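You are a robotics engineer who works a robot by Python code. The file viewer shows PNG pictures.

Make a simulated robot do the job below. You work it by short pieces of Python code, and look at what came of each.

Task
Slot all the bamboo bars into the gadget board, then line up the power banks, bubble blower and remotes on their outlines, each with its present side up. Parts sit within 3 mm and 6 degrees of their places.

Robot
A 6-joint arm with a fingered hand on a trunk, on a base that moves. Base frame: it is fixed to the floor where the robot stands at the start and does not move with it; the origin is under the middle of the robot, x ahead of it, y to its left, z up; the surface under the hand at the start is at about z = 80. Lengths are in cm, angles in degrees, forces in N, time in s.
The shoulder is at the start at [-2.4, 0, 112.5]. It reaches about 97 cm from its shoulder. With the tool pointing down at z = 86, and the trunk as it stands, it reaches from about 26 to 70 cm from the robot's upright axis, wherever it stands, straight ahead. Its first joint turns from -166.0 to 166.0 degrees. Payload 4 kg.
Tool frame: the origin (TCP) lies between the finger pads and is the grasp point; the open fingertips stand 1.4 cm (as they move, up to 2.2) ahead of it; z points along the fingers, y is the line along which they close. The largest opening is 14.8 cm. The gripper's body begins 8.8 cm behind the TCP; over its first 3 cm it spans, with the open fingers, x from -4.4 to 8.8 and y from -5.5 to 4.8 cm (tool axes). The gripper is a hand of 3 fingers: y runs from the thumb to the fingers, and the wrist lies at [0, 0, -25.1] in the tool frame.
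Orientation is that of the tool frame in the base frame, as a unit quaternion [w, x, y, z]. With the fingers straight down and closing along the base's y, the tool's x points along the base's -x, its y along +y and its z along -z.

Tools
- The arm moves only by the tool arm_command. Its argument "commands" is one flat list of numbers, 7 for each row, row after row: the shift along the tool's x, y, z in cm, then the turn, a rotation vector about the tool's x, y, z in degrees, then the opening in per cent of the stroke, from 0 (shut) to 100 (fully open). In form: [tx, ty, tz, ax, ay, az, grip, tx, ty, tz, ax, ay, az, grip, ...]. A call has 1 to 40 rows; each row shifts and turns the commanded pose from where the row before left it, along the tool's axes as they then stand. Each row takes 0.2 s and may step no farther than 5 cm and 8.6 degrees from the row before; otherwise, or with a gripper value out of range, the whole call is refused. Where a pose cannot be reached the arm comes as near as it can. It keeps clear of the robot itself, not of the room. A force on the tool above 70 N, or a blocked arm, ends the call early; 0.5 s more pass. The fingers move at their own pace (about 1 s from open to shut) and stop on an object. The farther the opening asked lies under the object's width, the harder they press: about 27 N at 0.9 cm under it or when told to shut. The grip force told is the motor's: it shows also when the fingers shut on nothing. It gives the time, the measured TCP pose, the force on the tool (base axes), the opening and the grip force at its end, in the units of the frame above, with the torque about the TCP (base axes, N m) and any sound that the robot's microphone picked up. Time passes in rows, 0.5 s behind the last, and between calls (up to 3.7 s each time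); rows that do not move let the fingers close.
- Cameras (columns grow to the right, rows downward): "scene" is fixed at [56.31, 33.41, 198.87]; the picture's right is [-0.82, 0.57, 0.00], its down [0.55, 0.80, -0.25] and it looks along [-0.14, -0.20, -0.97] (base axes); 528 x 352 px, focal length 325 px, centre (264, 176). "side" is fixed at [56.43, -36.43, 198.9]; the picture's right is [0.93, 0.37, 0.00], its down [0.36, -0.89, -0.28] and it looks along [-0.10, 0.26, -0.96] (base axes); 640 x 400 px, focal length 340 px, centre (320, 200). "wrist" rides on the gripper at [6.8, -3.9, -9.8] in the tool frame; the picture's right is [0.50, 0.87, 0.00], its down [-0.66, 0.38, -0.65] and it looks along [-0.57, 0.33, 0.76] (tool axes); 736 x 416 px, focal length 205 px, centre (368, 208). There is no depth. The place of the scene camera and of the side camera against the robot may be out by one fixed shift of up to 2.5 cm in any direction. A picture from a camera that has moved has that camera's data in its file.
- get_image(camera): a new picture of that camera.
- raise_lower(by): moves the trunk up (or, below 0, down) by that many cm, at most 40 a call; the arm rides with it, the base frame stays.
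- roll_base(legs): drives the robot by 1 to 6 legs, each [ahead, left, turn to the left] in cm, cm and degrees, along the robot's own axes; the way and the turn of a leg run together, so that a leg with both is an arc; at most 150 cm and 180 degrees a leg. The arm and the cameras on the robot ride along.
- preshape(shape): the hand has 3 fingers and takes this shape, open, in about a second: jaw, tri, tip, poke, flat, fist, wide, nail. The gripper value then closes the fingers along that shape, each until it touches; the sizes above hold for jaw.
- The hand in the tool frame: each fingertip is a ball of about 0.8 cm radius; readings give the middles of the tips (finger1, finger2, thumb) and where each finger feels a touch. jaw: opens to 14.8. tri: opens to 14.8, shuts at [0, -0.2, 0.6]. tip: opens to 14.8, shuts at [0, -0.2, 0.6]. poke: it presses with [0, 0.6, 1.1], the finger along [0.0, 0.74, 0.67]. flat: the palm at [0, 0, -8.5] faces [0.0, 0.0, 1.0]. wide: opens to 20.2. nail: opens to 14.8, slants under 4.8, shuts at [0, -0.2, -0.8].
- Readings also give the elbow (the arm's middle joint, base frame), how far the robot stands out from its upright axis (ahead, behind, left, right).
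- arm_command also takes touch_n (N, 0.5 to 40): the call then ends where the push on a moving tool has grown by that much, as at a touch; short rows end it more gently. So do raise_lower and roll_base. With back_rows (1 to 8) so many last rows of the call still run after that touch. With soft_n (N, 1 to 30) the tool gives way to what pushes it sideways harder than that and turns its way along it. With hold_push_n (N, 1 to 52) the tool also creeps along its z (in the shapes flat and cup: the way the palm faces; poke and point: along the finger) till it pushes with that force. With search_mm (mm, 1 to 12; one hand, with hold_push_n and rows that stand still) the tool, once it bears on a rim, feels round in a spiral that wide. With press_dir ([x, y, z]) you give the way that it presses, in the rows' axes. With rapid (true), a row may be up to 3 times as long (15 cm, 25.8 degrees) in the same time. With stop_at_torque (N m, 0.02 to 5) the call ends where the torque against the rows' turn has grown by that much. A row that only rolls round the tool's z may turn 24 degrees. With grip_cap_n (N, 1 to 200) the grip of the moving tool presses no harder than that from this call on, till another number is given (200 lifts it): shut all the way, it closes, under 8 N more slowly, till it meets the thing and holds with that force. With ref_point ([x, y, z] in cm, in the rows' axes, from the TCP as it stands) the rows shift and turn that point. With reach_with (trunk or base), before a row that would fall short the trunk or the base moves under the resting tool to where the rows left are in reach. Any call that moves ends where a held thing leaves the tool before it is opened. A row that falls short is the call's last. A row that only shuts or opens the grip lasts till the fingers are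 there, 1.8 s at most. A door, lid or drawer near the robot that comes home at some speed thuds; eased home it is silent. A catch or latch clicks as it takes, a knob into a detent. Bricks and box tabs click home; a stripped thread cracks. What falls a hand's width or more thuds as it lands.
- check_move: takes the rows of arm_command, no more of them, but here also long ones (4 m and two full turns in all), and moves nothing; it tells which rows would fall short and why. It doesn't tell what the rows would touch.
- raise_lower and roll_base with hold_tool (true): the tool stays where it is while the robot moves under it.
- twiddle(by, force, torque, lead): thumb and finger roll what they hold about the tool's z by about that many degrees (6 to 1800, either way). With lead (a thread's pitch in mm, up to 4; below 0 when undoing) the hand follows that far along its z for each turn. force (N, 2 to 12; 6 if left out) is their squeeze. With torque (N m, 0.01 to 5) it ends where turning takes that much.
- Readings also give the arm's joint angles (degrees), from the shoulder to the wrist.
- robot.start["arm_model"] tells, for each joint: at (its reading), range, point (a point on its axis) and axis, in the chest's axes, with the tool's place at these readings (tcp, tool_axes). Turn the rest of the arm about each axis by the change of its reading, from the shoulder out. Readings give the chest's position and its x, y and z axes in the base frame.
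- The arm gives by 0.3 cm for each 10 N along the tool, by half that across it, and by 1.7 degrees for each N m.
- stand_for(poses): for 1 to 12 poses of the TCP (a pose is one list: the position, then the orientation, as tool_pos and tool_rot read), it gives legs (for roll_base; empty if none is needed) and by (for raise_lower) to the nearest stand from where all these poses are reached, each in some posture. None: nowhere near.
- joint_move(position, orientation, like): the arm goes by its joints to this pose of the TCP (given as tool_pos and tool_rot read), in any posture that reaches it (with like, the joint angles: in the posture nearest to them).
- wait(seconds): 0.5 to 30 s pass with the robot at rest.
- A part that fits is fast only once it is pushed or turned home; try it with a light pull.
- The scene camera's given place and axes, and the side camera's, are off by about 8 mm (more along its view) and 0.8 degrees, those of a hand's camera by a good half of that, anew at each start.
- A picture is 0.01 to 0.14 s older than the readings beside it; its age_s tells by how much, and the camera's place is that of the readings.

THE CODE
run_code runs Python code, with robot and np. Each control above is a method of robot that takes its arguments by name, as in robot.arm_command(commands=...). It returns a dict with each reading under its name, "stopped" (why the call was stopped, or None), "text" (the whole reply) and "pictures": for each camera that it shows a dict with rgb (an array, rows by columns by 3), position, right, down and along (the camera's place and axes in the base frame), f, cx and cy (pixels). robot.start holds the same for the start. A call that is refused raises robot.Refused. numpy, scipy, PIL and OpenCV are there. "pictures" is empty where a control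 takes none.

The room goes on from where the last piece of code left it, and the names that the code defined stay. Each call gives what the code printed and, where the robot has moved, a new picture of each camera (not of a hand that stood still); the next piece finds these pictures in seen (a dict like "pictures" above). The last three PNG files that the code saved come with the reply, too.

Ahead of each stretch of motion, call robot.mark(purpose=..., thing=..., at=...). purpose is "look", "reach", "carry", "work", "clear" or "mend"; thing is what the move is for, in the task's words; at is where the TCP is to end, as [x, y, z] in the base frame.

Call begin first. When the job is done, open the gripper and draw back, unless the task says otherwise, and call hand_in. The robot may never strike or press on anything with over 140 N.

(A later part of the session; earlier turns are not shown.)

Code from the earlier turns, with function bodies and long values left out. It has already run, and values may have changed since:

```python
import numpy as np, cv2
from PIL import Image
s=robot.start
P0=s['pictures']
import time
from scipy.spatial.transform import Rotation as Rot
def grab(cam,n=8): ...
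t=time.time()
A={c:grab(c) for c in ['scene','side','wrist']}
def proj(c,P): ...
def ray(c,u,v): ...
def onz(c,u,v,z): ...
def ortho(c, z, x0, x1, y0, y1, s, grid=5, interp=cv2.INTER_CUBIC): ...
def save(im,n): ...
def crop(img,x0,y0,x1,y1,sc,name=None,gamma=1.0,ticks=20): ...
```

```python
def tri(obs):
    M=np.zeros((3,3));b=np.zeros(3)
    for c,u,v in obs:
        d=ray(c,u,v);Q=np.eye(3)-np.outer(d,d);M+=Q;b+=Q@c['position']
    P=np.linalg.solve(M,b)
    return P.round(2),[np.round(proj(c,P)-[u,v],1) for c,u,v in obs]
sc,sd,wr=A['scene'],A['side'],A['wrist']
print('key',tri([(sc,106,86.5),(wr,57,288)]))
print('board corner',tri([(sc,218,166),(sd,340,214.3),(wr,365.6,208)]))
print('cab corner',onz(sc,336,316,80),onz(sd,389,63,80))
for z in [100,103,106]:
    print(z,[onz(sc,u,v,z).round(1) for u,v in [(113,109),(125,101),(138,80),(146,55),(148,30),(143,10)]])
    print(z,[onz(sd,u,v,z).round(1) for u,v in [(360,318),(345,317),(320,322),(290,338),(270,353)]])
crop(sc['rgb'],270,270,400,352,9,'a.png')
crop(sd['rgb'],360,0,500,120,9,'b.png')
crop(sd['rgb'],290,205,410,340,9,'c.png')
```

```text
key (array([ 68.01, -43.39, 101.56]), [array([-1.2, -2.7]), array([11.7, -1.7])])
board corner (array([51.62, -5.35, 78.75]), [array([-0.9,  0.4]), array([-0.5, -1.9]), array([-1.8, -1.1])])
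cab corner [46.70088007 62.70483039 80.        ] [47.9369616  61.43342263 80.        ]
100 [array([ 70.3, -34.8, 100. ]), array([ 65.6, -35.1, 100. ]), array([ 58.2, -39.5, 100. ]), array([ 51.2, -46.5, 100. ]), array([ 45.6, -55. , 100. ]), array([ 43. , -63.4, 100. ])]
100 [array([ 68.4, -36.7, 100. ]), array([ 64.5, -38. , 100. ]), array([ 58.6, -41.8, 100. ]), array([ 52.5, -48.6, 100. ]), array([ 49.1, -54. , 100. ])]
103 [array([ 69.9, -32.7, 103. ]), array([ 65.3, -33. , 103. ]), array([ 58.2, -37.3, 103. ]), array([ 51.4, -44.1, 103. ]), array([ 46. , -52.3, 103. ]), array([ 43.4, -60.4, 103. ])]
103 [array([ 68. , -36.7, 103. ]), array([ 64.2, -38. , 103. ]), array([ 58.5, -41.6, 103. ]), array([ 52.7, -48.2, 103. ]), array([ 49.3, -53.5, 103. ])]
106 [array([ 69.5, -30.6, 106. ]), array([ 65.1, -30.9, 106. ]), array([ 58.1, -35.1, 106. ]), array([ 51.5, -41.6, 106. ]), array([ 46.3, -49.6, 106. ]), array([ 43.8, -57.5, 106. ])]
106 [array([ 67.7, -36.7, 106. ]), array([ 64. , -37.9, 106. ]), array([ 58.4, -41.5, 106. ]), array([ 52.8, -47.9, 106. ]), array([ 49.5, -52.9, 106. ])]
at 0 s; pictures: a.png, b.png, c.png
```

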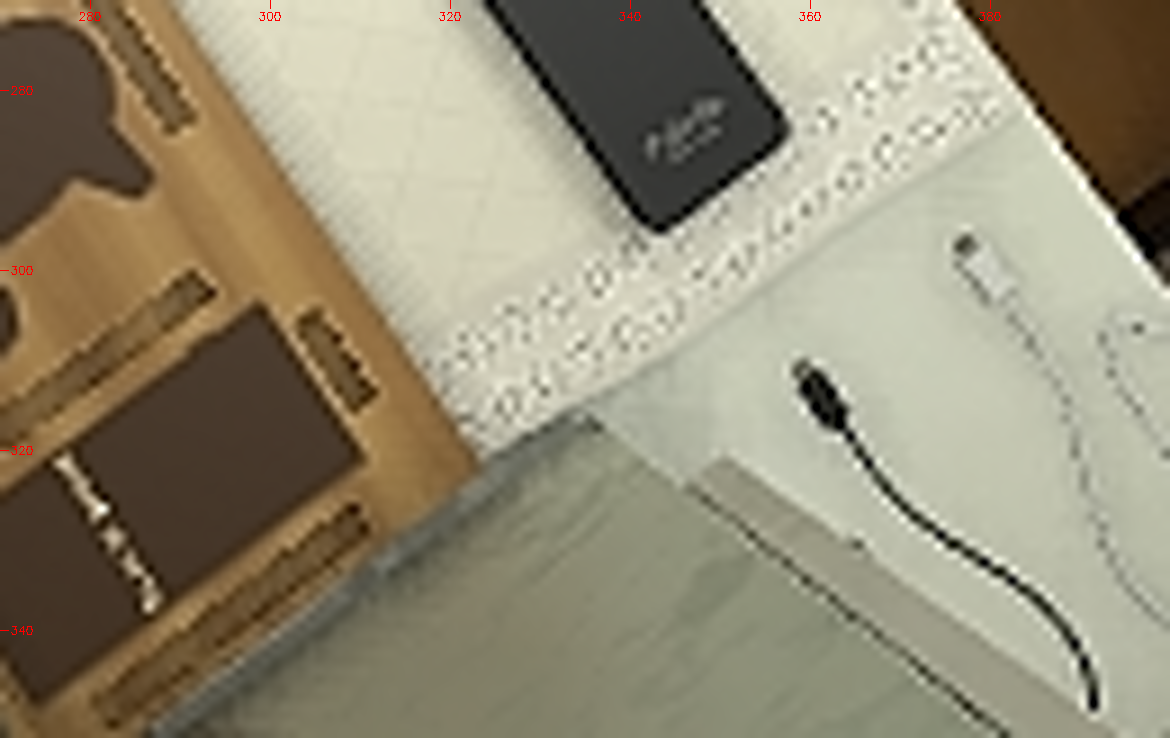

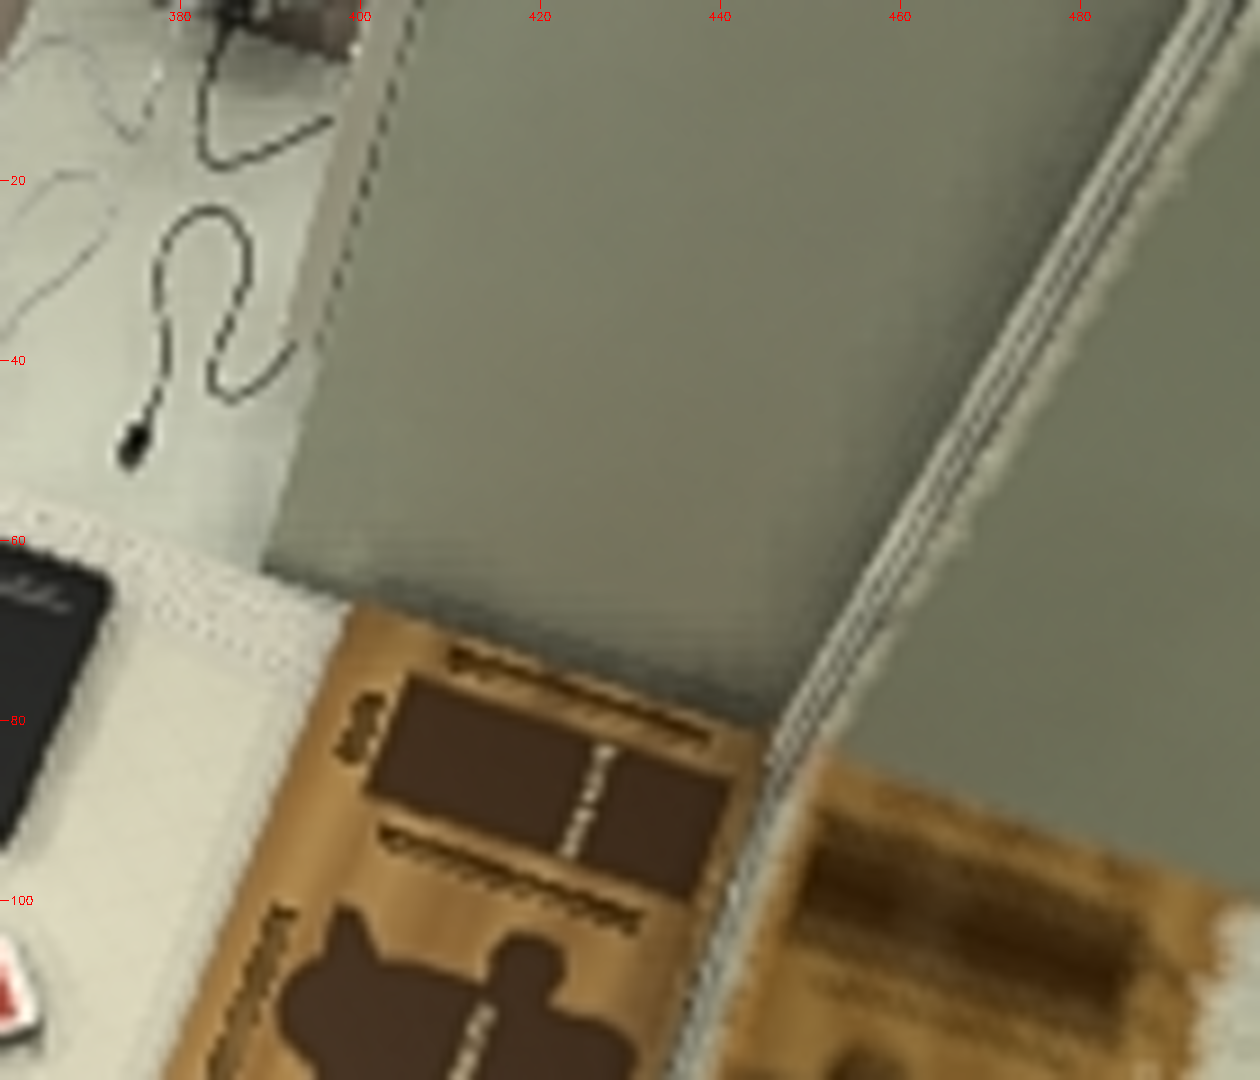

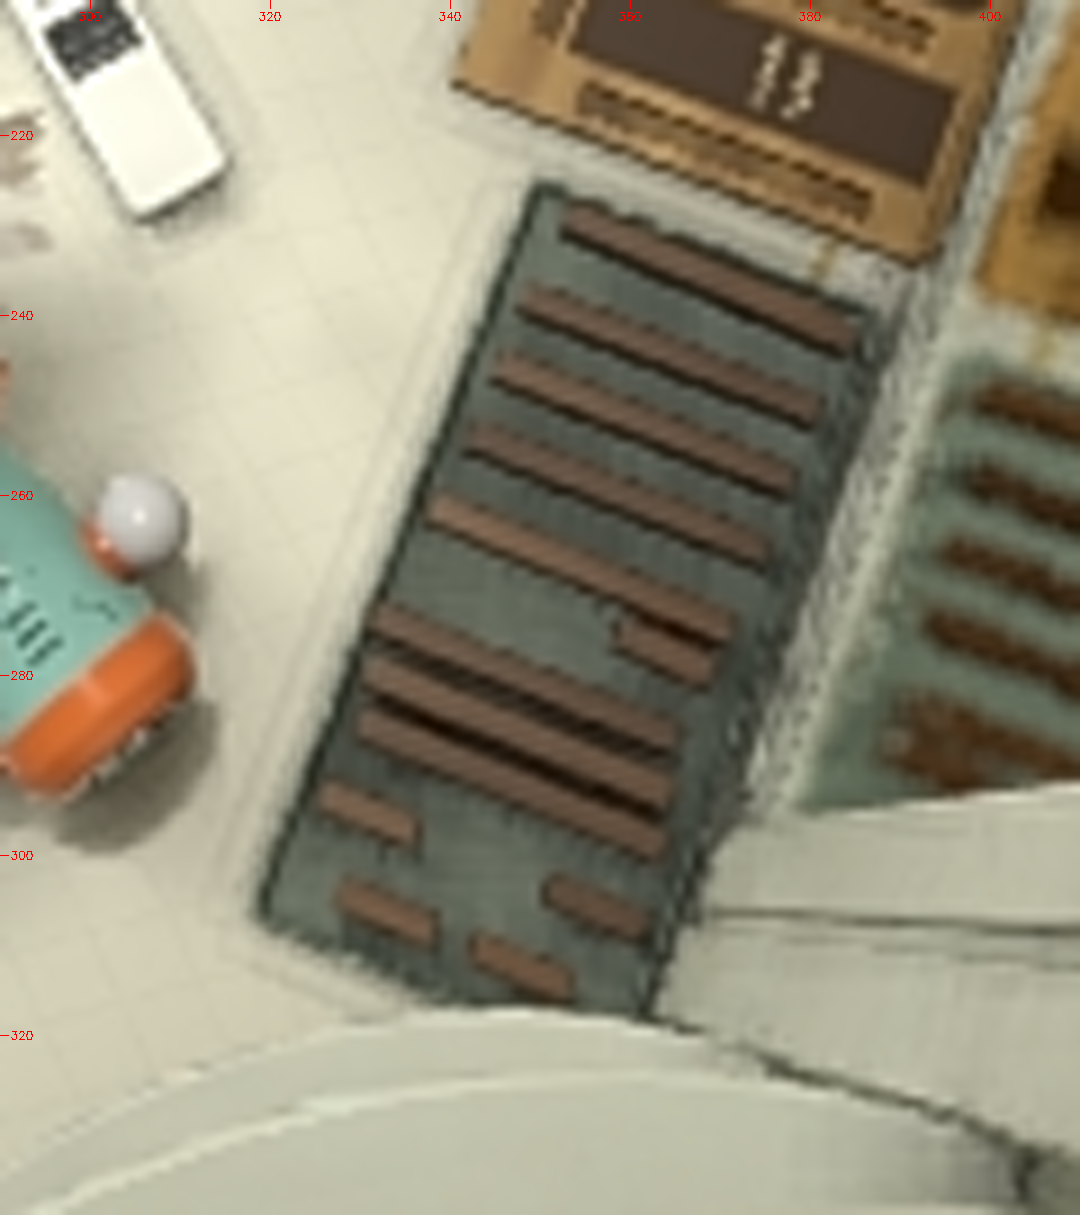

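```python
print('feet',[onz(sc,u,v,5).round(1) for u,v in [(292,157),(305,148),(312,183),(326,172)]])
print('knee',tri([(sc,285,133),(wr,425,5)]),tri([(sc,307,163),(wr,470,40)]))
print('rack floor',onz(sc,434,261,0).round(1),onz(sc,399,215,0).round(1),onz(sd,256,115,0).round(1),onz(sd,277,74,0).round(1))
print('rack top',tri([(sc,436,215),(sd,270,32)]))
print('right wall',onz(sc,240,82,0).round(1),onz(sc,312,43,0).round(1),onz(sd,206,331,0).round(1))
def quat(R):
    q=Rot.from_matrix(R).as_quat(); return [q[3],q[0],q[1],q[2]]
def mat(q): return Rot.from_quat([q[1],q[2],q[3],q[0]]).as_matrix()
R0=np.array([[-1,0,0],[0,1,0],[0,0,-1.]])
for p in [(63,-9,83),(63,-28,83),(66,-36,83),(62,28,83),(62,50,83),(62,60,83),(54,55,83),(35,-57,82)]:
    print(p,robot.stand_for(poses=[list(p)+quat(R0)])['text'])
print(robot.stand_for(poses=[[63,-28,83]+quat(R0),[62,50,83]+quat(R0)])['text'])
print(robot.stand_for(poses=[[63,-28,83]+quat(R0),[62,28,83]+quat(R0)])['text'])
print(robot.stand_for(poses=[[66,-36,83]+quat(R0),[62,60,83]+quat(R0)])['text'])
print(robot.check_move(commands=[-33,8,23,0,0,0,30])['text'])
print(robot.check_move(commands=[-33,46,23,0,0,0,30])['text'])
print(robot.check_move(commands=[-33,66,23,0,0,0,30])['text'])
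```

```text
feet [array([ 6.8, -7.8,  5. ]), array([-3.4, -8. ,  5. ]), array([ 6.4, 12.7,  5. ]), array([-4.9, 12. ,  5. ])]
knee (array([ 12.76, -11.  ,  46.88]), [array([ 0.5, -0.2]), array([-1. ,  1.2])]) (array([10.55,  6.4 , 38.44]), [array([ 0.5, -0.2]), array([-1.,  1.])])
rack floor [-26.2  91.2   0. ] [-26.8  58.6   0. ] [-26.1  56.3   0. ] [-26.1  90.3   0. ]
rack top (array([-3.2 , 55.7 , 82.25]), [array([-0.5,  0.3]), array([-0.4, -0.3])])
right wall [  3.5 -72.5   0. ] [-55.4 -69.4   0. ] [  4.5 -74.7   0. ]
(63, -9, 83) legs: [[7.5, 0.0, 0.0]]
by: 0.0
(63, -28, 83) legs: [[15.0, 7.5, 0.0]]
by: 0.0
(66, -36, 83) legs: [[112.5, 0.0, 0.0]]
by: 0.0
(62, 28, 83) legs: [[15.0, 7.5, 0.0]]
by: 0.0
(62, 50, 83) legs: [[15.0, 15.0, 0.0]]
by: 0.0
(62, 60, 83) legs: [[15.0, 15.0, 0.0]]
by: 0.0
(54, 55, 83) legs: [[15.0, 15.0, 0.0]]
by: 0.0
(35, -57, 82) legs: [[0.0, -15.0, 0.0]]
by: 0.0
legs: [[15.0, 7.5, 0.0]]
by: 0.0
legs: [[15.0, 7.5, 0.0]]
by: 0.0
legs: [[112.5, 15.0, 0.0]]
by: 0.0
every row is in reach
fingertips at the last pose, as now bent (base frame): [[56.2, -4.6, 82.9], [70.4, -4.6, 82.9], [63.3, -16.9, 82.9]]
every row is in reach
fingertips at the last pose, as now bent (base frame): [[56.2, 33.4, 82.9], [70.4, 33.4, 82.9], [63.3, 21.1, 82.9]]
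would fall short: row 1 (row 1: the arm is stretched; short by 11.7 cm and 0.0 degrees; no clear posture reaches the last pose from here; it does with the base 14.1 cm ahead and 14.1 to the left; with reach_with the robot looks for a place from which the rows are in reach)
fingertips at the last pose, as now bent (base frame): [[56.2, 53.4, 82.9], [70.4, 53.4, 82.9], [63.3, 41.1, 82.9]]
at 0 s; pictures: scene, wrist, side
```

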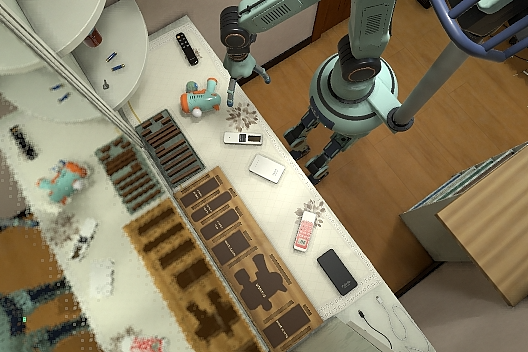

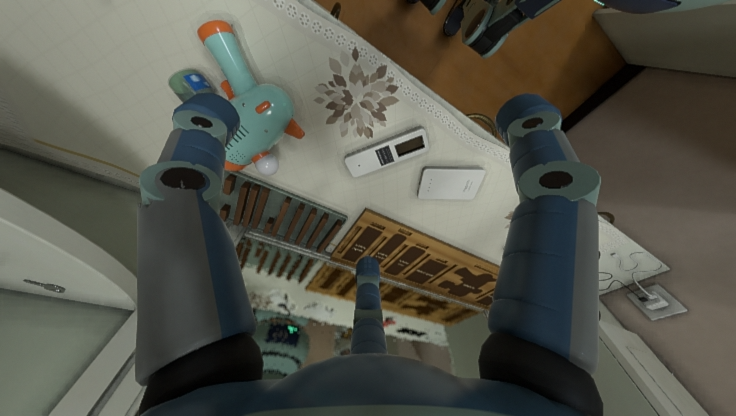

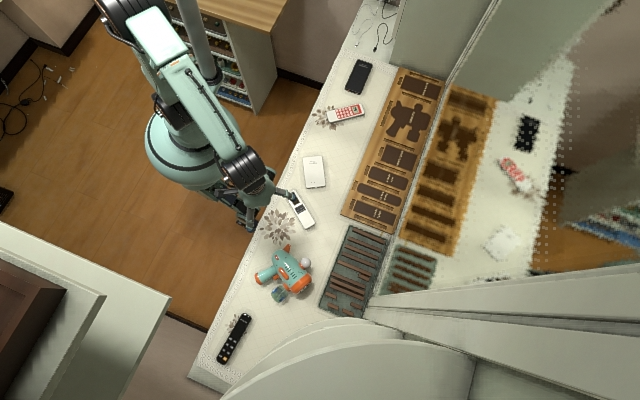

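```python
wr=grab('wrist',24); A['wrist']=wr
crop(wr['rgb'],215,165,365,265,10,'a.png',gamma=0.7,ticks=10)
crop(wr['rgb'],325,195,475,315,10,'b.png',gamma=0.8,ticks=10)
crop(sc['rgb'],125,100,240,215,10,'c.png',gamma=0.8,ticks=10)
```

```text
at 0 s; pictures: a.png, b.png, c.png
```

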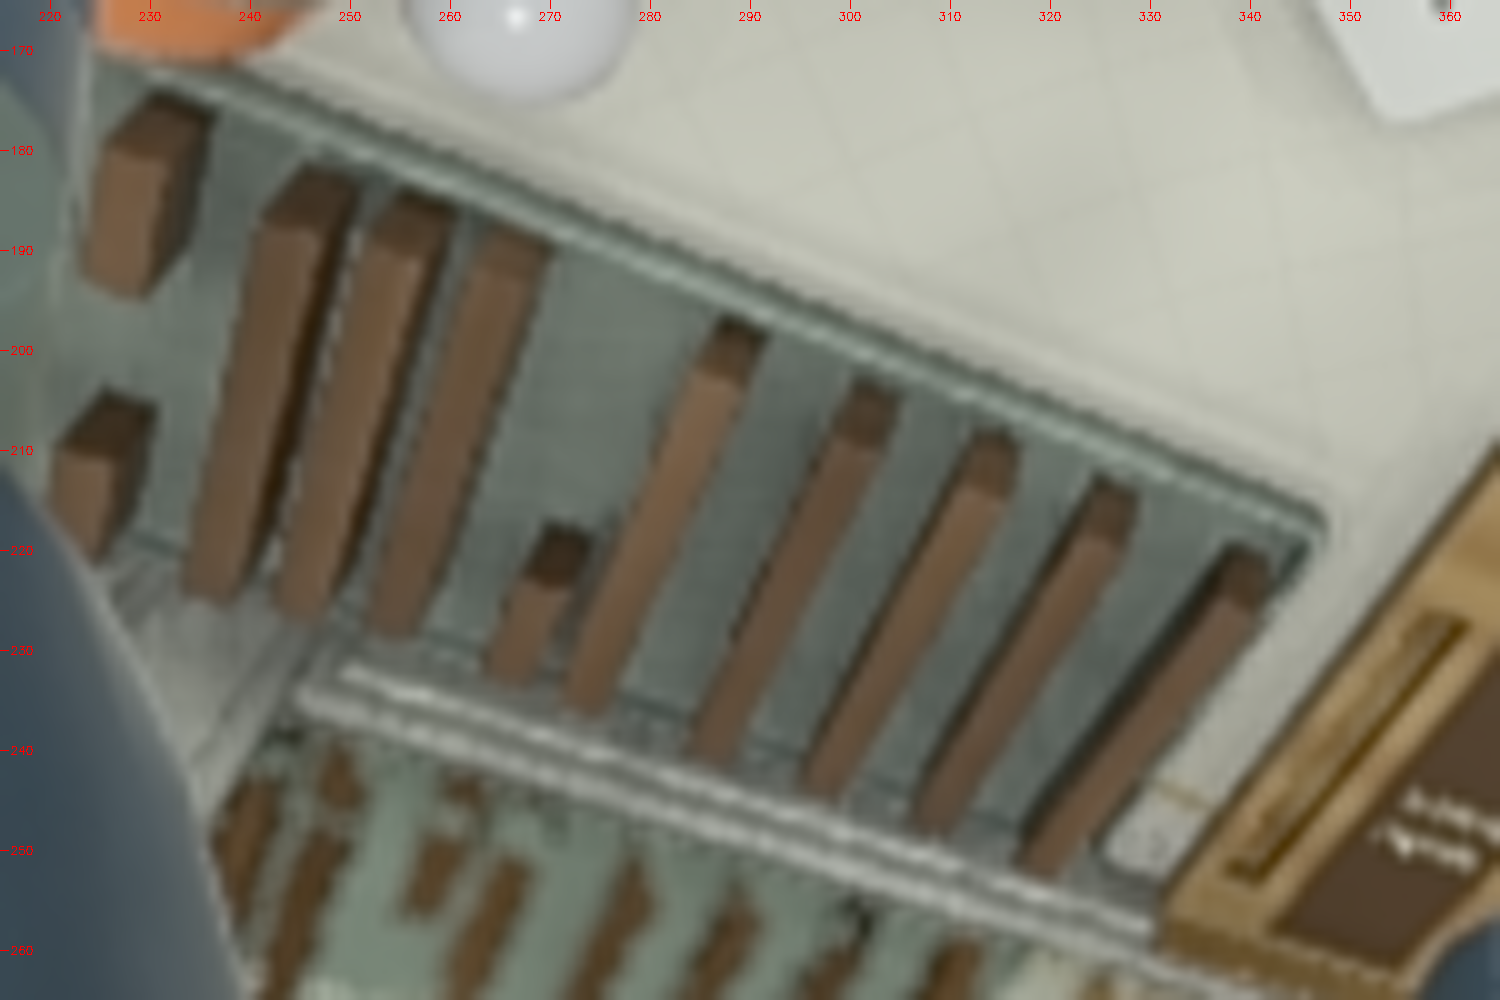

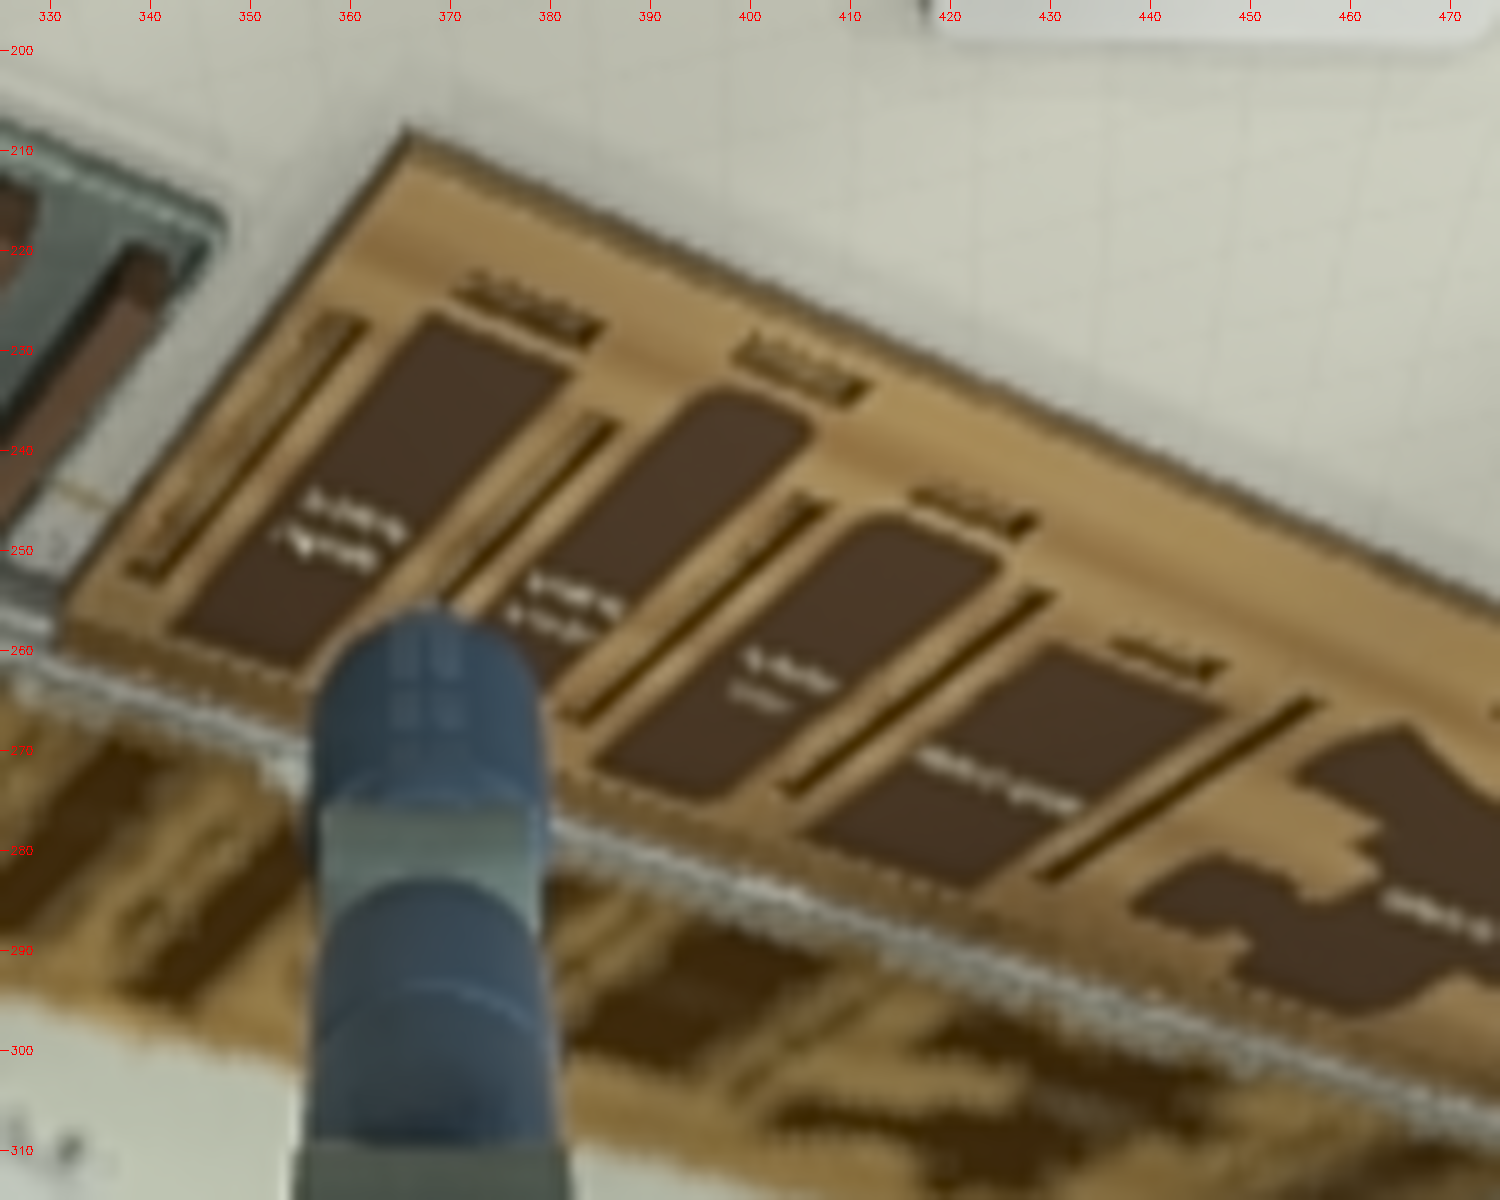

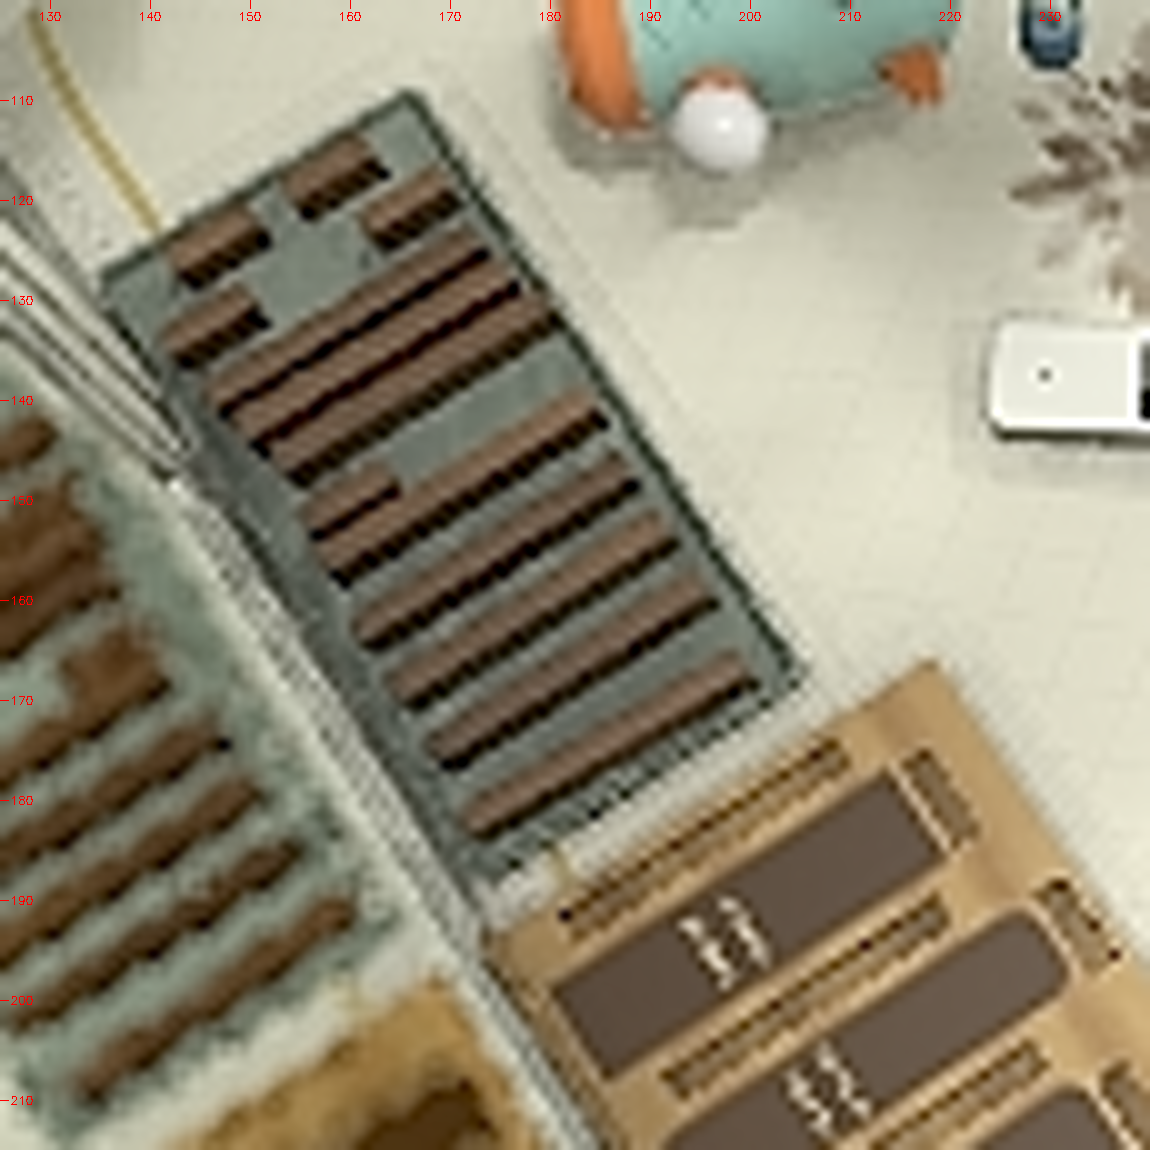

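```python
print('ball',tri([(sc,354,93),(sd,193,143)]))
print('mast foot',tri([(sc,400,120),(sd,211,76)]))
crop(wr['rgb'],320,0,620,150,5,'a.png',gamma=0.55)
crop(sc['rgb'],260,30,430,200,7,'b.png',gamma=0.7)
crop(sd['rgb'],130,60,300,250,6,'c.png',gamma=0.7)
am=s['arm_model']
def fk(q,chest_p,chest_R):
    R=np.eye(3);t=np.zeros(3);pts=[]
    for i in range(7):
        a=np.array(am['axis'][i]);p=np.array(am['point'][i])
        pts.append(R@p+t)
        if np.linalg.norm(a)<.5: continue
        Ri=Rot.from_rotvec(a/np.linalg.norm(a)*np.radians(q[i]-am['at'][i])).as_matrix()
        t=R@(p-Ri@p)+t;R=R@Ri
    tcp=R@np.array(am['tcp'])+t; Rt=R@np.array(am['tool_axes']).T
    return chest_p+chest_R@tcp, chest_R@Rt, [chest_p+chest_R@p for p in pts]
cp=np.array(s['chest position']);cR=np.array(s['chest axes']).T
print(fk(s['joint angles'],cp,cR))
from scipy.optimize import least_squares
def ik(p,R,q0,cp,cR):
    idx=[0,1,3,4,5,6]
    def f(x):
        q=np.zeros(7);q[idx]=x
        a,b,_=fk(q,cp,cR)
        return np.r_[a-p,30*Rot.from_matrix(R.T@b).as_rotvec()]
    lo=[am['range'][i][0] for i in idx];hi=[am['range'][i][1] for i in idx]
    r=least_squares(f,np.clip(np.array(q0)[idx],np.array(lo)+.1,np.array(hi)-.1),bounds=(lo,hi))
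    q=np.zeros(7);q[idx]=r.x
    return q,np.linalg.norm(r.fun)
def RR(yaw=0,roll=0,pitch=0):
    # yaw about base z first, then lean: roll>0 puts the wrist toward +y, pitch>0 puts the wrist toward -x
    return Rot.from_euler('y',-pitch,degrees=True).as_matrix()@Rot.from_euler('x',-roll,degrees=True).as_matrix()@Rot.from_euler('z',yaw,degrees=True).as_matrix()@R0
print(RR(0,20,0)@[0,0,-25],RR(0,0,20)@[0,0,-25])
for p,R in [((62.5,-9,83),RR()),((62.5,-28,83),RR()),((62.5,28,83),RR()),((53.5,39.5,83),RR(90)),((53.5,39.5,83),RR(-90)),((53.5,0,83),RR(90)),((53.5,0,83),RR(-90)),((53.7,55.7,83),RR(90))]:
    q,e=ik(np.array(p),R,s['joint angles'],cp+[5,10,0],cR);print(p,q.round(0),round(e,2))
```

```text
ball (array([-11.6 ,  -0.26,  77.85]), [array([-0.3,  0.2]), array([-0.4, -0.2])])
mast foot (array([-9.66, 21.39, 93.12]), [array([-0.7,  0.5]), array([-0.7, -0.5])])
(array([ 30.14357069, -16.60964465, 106.46552839]), array([[-9.99980625e-01, -3.36304719e-04,  3.56004491e-04],
       [-3.35709980e-04,  9.99999647e-01, -7.63248308e-04],
       [-3.55748353e-04, -7.76587496e-04, -9.99980385e-01]]), [array([-4.77075e+00,  5.00000e-02,  9.59208e+01]), array([-2.556400e+00,  5.000000e-02,  1.125234e+02]), array([ -1.39747709,   0.23482224, 123.69768601]), array([  4.6182057 ,  -1.19446046, 149.44031326]), array([ 14.22514188,  -6.7664094 , 145.75999762]), array([ 30.14391363, -16.59050766, 131.53442345]), array([ 30.13945409, -16.59585274, 124.5338727 ])])
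[ 0.          8.55050358 23.49231552] [-8.55050358  0.         23.49231552]
(62.5, -9, 83) [  18.   53.    0.   71.    3.   49. -109.] 0.0
(62.5, -28, 83) [  32.   72.    0.   33.    4.   69. -124.] 0.0
(62.5, 28, 83) [-17.  52.   0.  72.  -3.  49. -72.] 0.0
(53.5, 39.5, 83) [ -30.   48.    0.   83.   -6.   43. -146.] 0.0
(53.5, 39.5, 83) [-30.  48.   0.  83.  -6.  43.  34.] 0.0
(53.5, 0, 83) [   6.   39.    0.  103.  -13.   29. -172.] 4.36
(53.5, 0, 83) [ 11.  40.   0. 100.   3.  33. -13.] 0.0
(53.7, 55.7, 83) [ -42.   65.    0.   48.   -6.   61. -136.] 0.0
at 0 s; pictures: a.png, b.png, c.png
```

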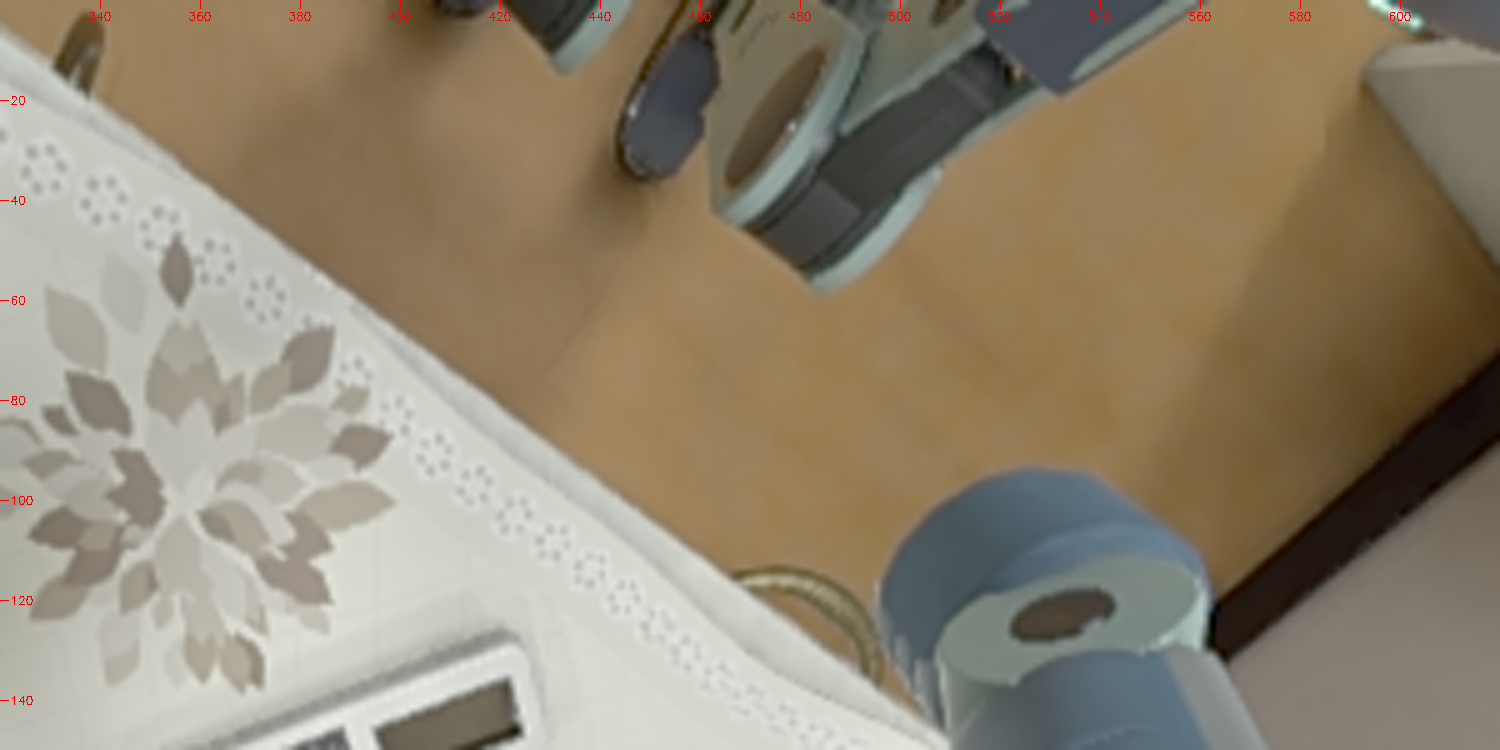

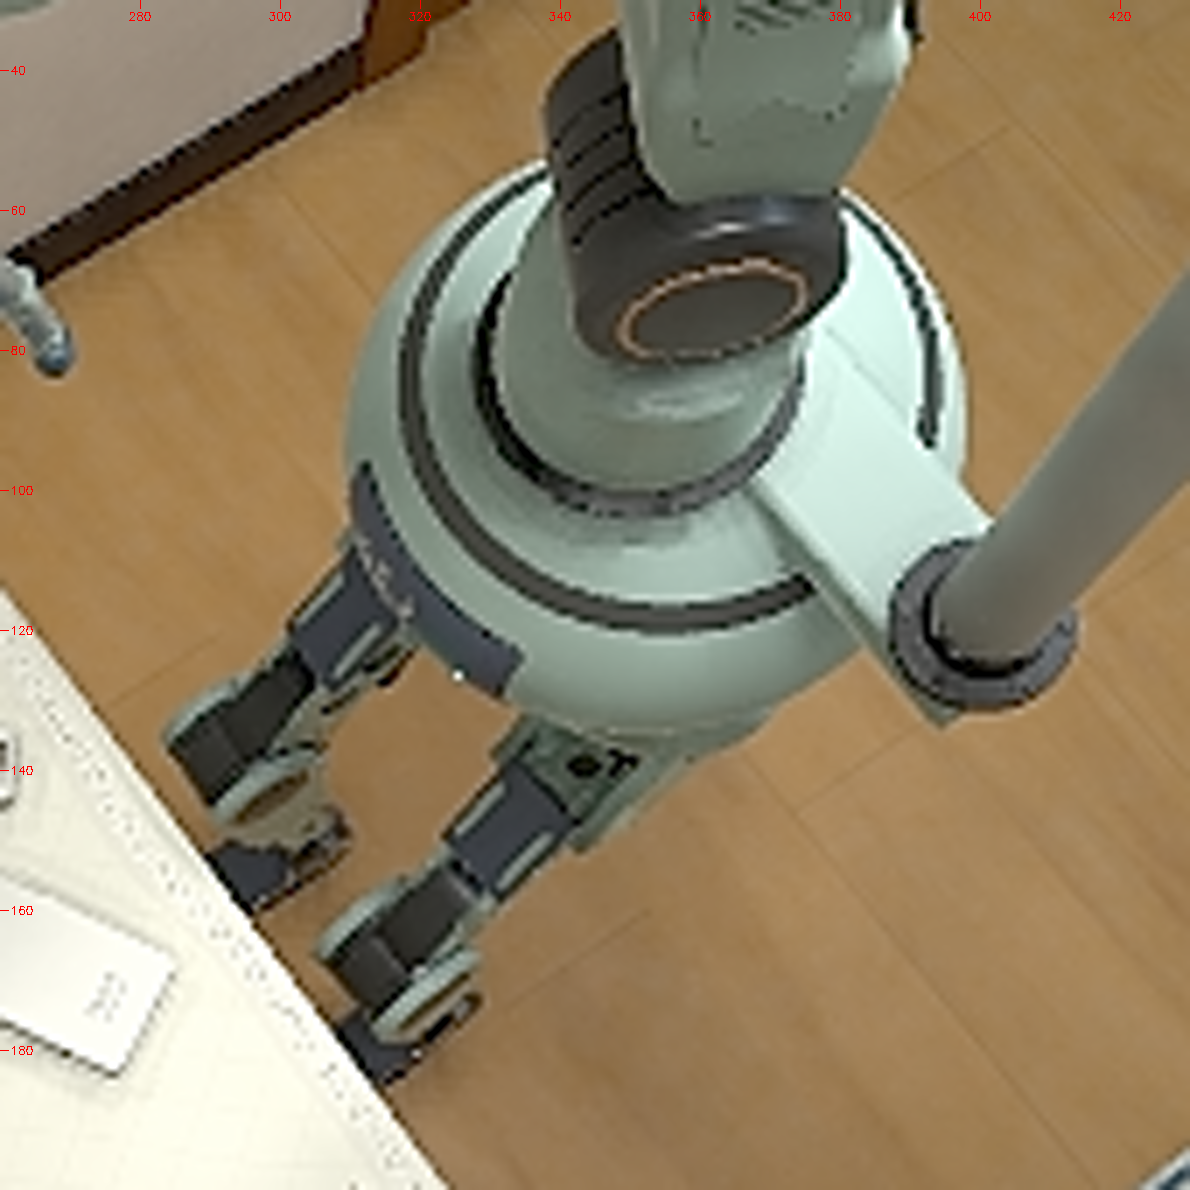

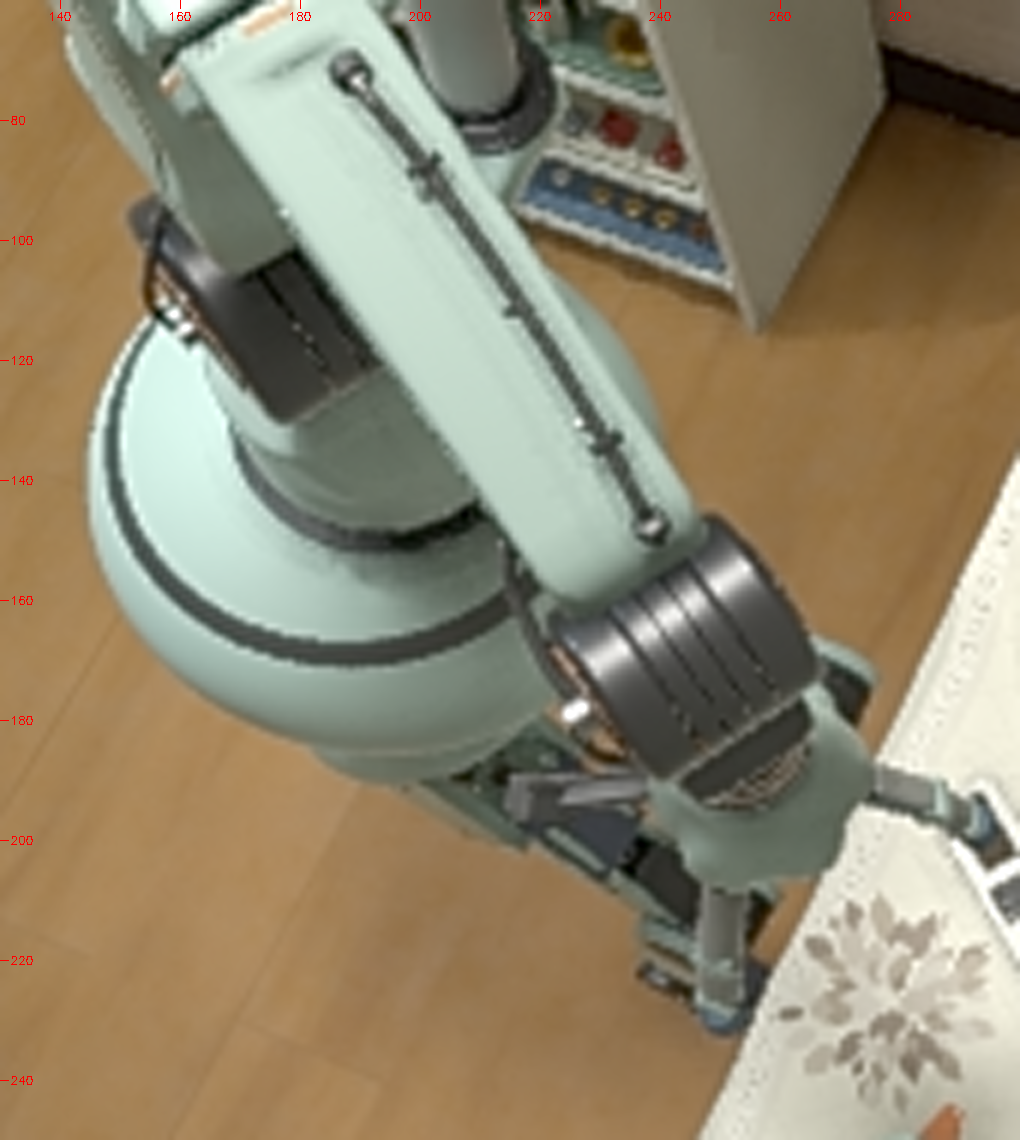

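```python
from scipy.spatial.transform import Slerp
LOG=[]   # wrist views with tool poses
class S: pass
st=S(); st.r=s; st.grip=100.
def upd(r,show=True):
    st.r=r; st.p=np.array(r['tool_pos'],float); st.R=mat(r['tool_rot'])
    if show: brief(r)
    return r
def brief(r):
    R=mat(r['tool_rot'])
    print('t',r.get('time_s'),'stop',r['stopped'],'| p',r['tool_pos'],'rv',Rot.from_matrix(R@R0.T).as_rotvec(degrees=True).round(1),'F',r['contact_force'],'M',r['moment'],'gap',r['finger_gap'],'gf',r['finger_force'])
    known={'stopped','text','time_s','tool_pos','tool_rot','contact_force','moment','finger_gap','finger_force','shape','elbow','stands out','chest axes','pictures','arm_model','trunk travel left (down, up)'}
    print('   ',{k:v for k,v in r.items() if k not in known})
def view(n=6,name=None):
    c=grab('wrist',n); c['tp']=st.p.copy(); c['tR']=st.R.copy(); c['tips']=np.array(st.r['fingertips']); c['name']=name; c['base']=st.r.get('robot x, y, heading')
    LOG.append(c); return c
upd(s,False)
c=A['wrist']; c['tp']=st.p.copy(); c['tR']=st.R.copy(); c['tips']=np.array(s['fingertips']); c['name']='start'; LOG.append(c)
robot.mark(purpose='reach',thing='first long bamboo bar',at=[62.5,-12.3,82.5])
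r=upd(robot.roll_base(legs=[[6,10,0]]))
print(r['text'])
c=view(8,'afterbase')
```

```text
t 1.4 stop None | p [36.42, -6.47, 106.46] rv [-0.1  0.   0.1] F [0.2, 0.5, -0.2] M [-0.05, 0.01, 0.0] gap 14.78 gf 0.1
    {'fingertips': [[7.13, 4.11, 0.61], [-7.19, 4.07, 0.68], [-0.04, -8.19, 0.56]], 'joint angles': [29.0, -1.8, 0.0, 122.6, 4.6, 52.7, -121.6], 'robot x, y, heading': [6.34, 9.78, 0.0], 'chest position': [0.66, 10.13, 113.0]}
time_s: 1.4
tool_pos: [36.42, -6.47, 106.46]
tool_rot: [0.0, -0.001, 1.0, -0.001]
contact_force: [0.2, 0.5, -0.2]
moment: [-0.05, 0.01, 0.0]
finger_gap: 14.78
finger_force: 0.1
shape: jaw
fingertips: [[7.13, 4.11, 0.61], [-7.19, 4.07, 0.68], [-0.04, -8.19, 0.56]]
joint angles: [29.0, -1.8, 0.0, 122.6, 4.6, 52.7, -121.6]
elbow: [10.74, 9.0, 149.73]
trunk travel left (down, up): [-27.5, 4.2]
robot x, y, heading: [6.34, 9.78, 0.0]
stands out: [38.6, 27.7, 35.3, 26.0]
chest position: [0.66, 10.13, 113.0]
chest axes: [[0.9911, -0.0001, -0.1329], [0.0, 1.0, -0.0011], [0.1329, 0.0011, 0.9911]]
at 1 s; pictures: scene, wrist, side
```

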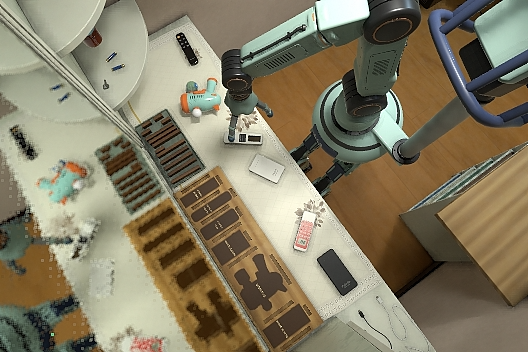

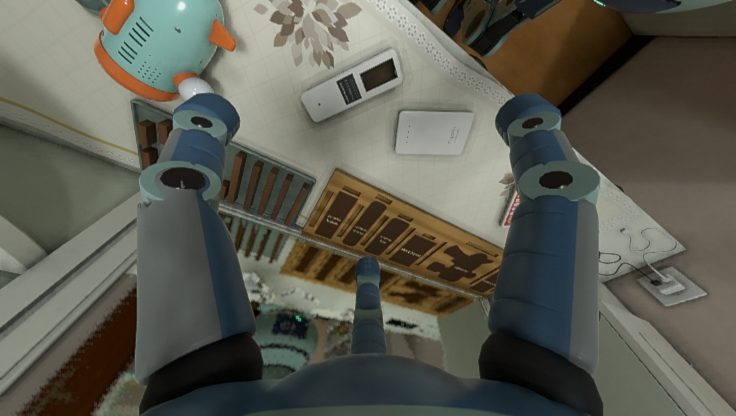

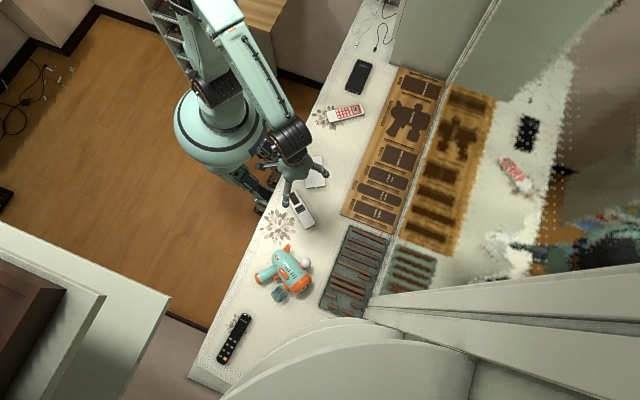

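```python
def plan(wps,vmax=4.4,wmax=7.6,blend=3.0,acc=1.3,vend=0.5,p0=None,R_0=None,g0=None):
    """wps: list of (p,R,grip); returns list of absolute (p,R,g) rows on a smooth path"""
    P=[np.array(st.p if p0 is None else p0,float)];Rs=[st.R if R_0 is None else R_0];G=[st.grip if g0 is None else g0]
    for p,R,g in wps:
        P.append(np.array(p,float));Rs.append(Rs[-1] if R is None else R);G.append(G[-1] if g is None else g)
    n=len(P)
    L=[max(np.linalg.norm(P[i+1]-P[i]),Rot.from_matrix(Rs[i].T@Rs[i+1]).magnitude()*180/np.pi*vmax/wmax,1e-3) for i in range(n-1)]
    cum=np.r_[0,np.cumsum(L)]
    sl=Slerp(cum,Rot.from_matrix(np.array(Rs)))
    def lin(s_): return np.array([np.interp(s_,cum,[p[k] for p in P]) for k in range(3)])
    def pos(s_):
        for i in range(1,n-1):
            b=min(blend,L[i-1]*.5,L[i]*.5)
            if abs(s_-cum[i])<b:
                t=(s_-cum[i]+b)/(2*b)
                return (1-t)**2*lin(cum[i]-b)+2*t*(1-t)*P[i]+t*t*lin(cum[i]+b)
        return lin(s_)
    T=cum[-1]
    ss=np.linspace(0,T,600)
    v=np.minimum(vmax,np.minimum(np.sqrt(0.6**2+2*acc*ss),np.sqrt(vend**2+2*acc*0.7*(T-ss))))
    tt=np.r_[0,np.cumsum(np.diff(ss)/((v[1:]+v[:-1])/2))]
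    N=max(1,int(np.ceil(tt[-1])))
    sk=np.interp(np.linspace(0,tt[-1],N+1)[1:],tt,ss)
    return [(pos(x),sl(min(x,T)).as_matrix(),float(np.interp(x,cum,G))) for x in sk]
def torows(ab,p0=None,R_0=None):
    p=st.p if p0 is None else p0;R=st.R if R_0 is None else R_0;rows=[]
    for q,Q,g in ab:
        rows+=list(R.T@(q-p))+list(Rot.from_matrix(R.T@Q).as_rotvec(degrees=True))+[float(np.clip(g,0,100))]
        p,R=q,Q
    return [float(x) for x in rows]
def go(wps,check=True,pk={},hold=0,**kw):
    ab=plan(wps,**pk); ab+= [ab[-1]]*hold
    assert len(ab)<=40,len(ab)
    rows=torows(ab)
    if check:
        t=robot.check_move(commands=rows)['text']
        if not t.startswith('every row is in reach'): print(t); raise RuntimeError('reach')
    r=robot.arm_command(commands=rows,**kw); st.grip=ab[-1][2]; st.goal=ab[-1]
    upd(r); print('    rows',len(ab),'err',(st.p-ab[-1][0]).round(2),Rot.from_matrix(st.R@ab[-1][1].T).as_rotvec(degrees=True).round(2))
    return r
r=go([((53,-7.5,94),RR(),70)])
c=view(8,'in1')
save(crop(c['rgb'],0,0,736,416,2.2,gamma=.85),'a.png')
```

```text
t 3.4 stop None | p [52.99, -7.51, 93.86] rv [0.  0.  0.1] F [0.7, -0.3, 0.0] M [-0.02, 0.01, 0.01] gap 10.28 gf 0.0
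    {'fingertips': [[5.05, 2.88, 0.67], [-5.01, 2.98, 0.53], [0.02, -5.99, 0.6]], 'joint angles': [20.1, 29.0, 0.0, 98.5, 3.6, 45.6, -112.5], "joints allow a turn about the tool's z of": [280.0, -60.0], 'robot x, y, heading': [6.33, 9.77, 0.0], 'chest position': [0.67, 10.11, 112.89]}
    rows 8 err [-0.01 -0.01 -0.14] [0.   0.   0.11]
at 3 s; pictures: scene, wrist, side, a.png
```

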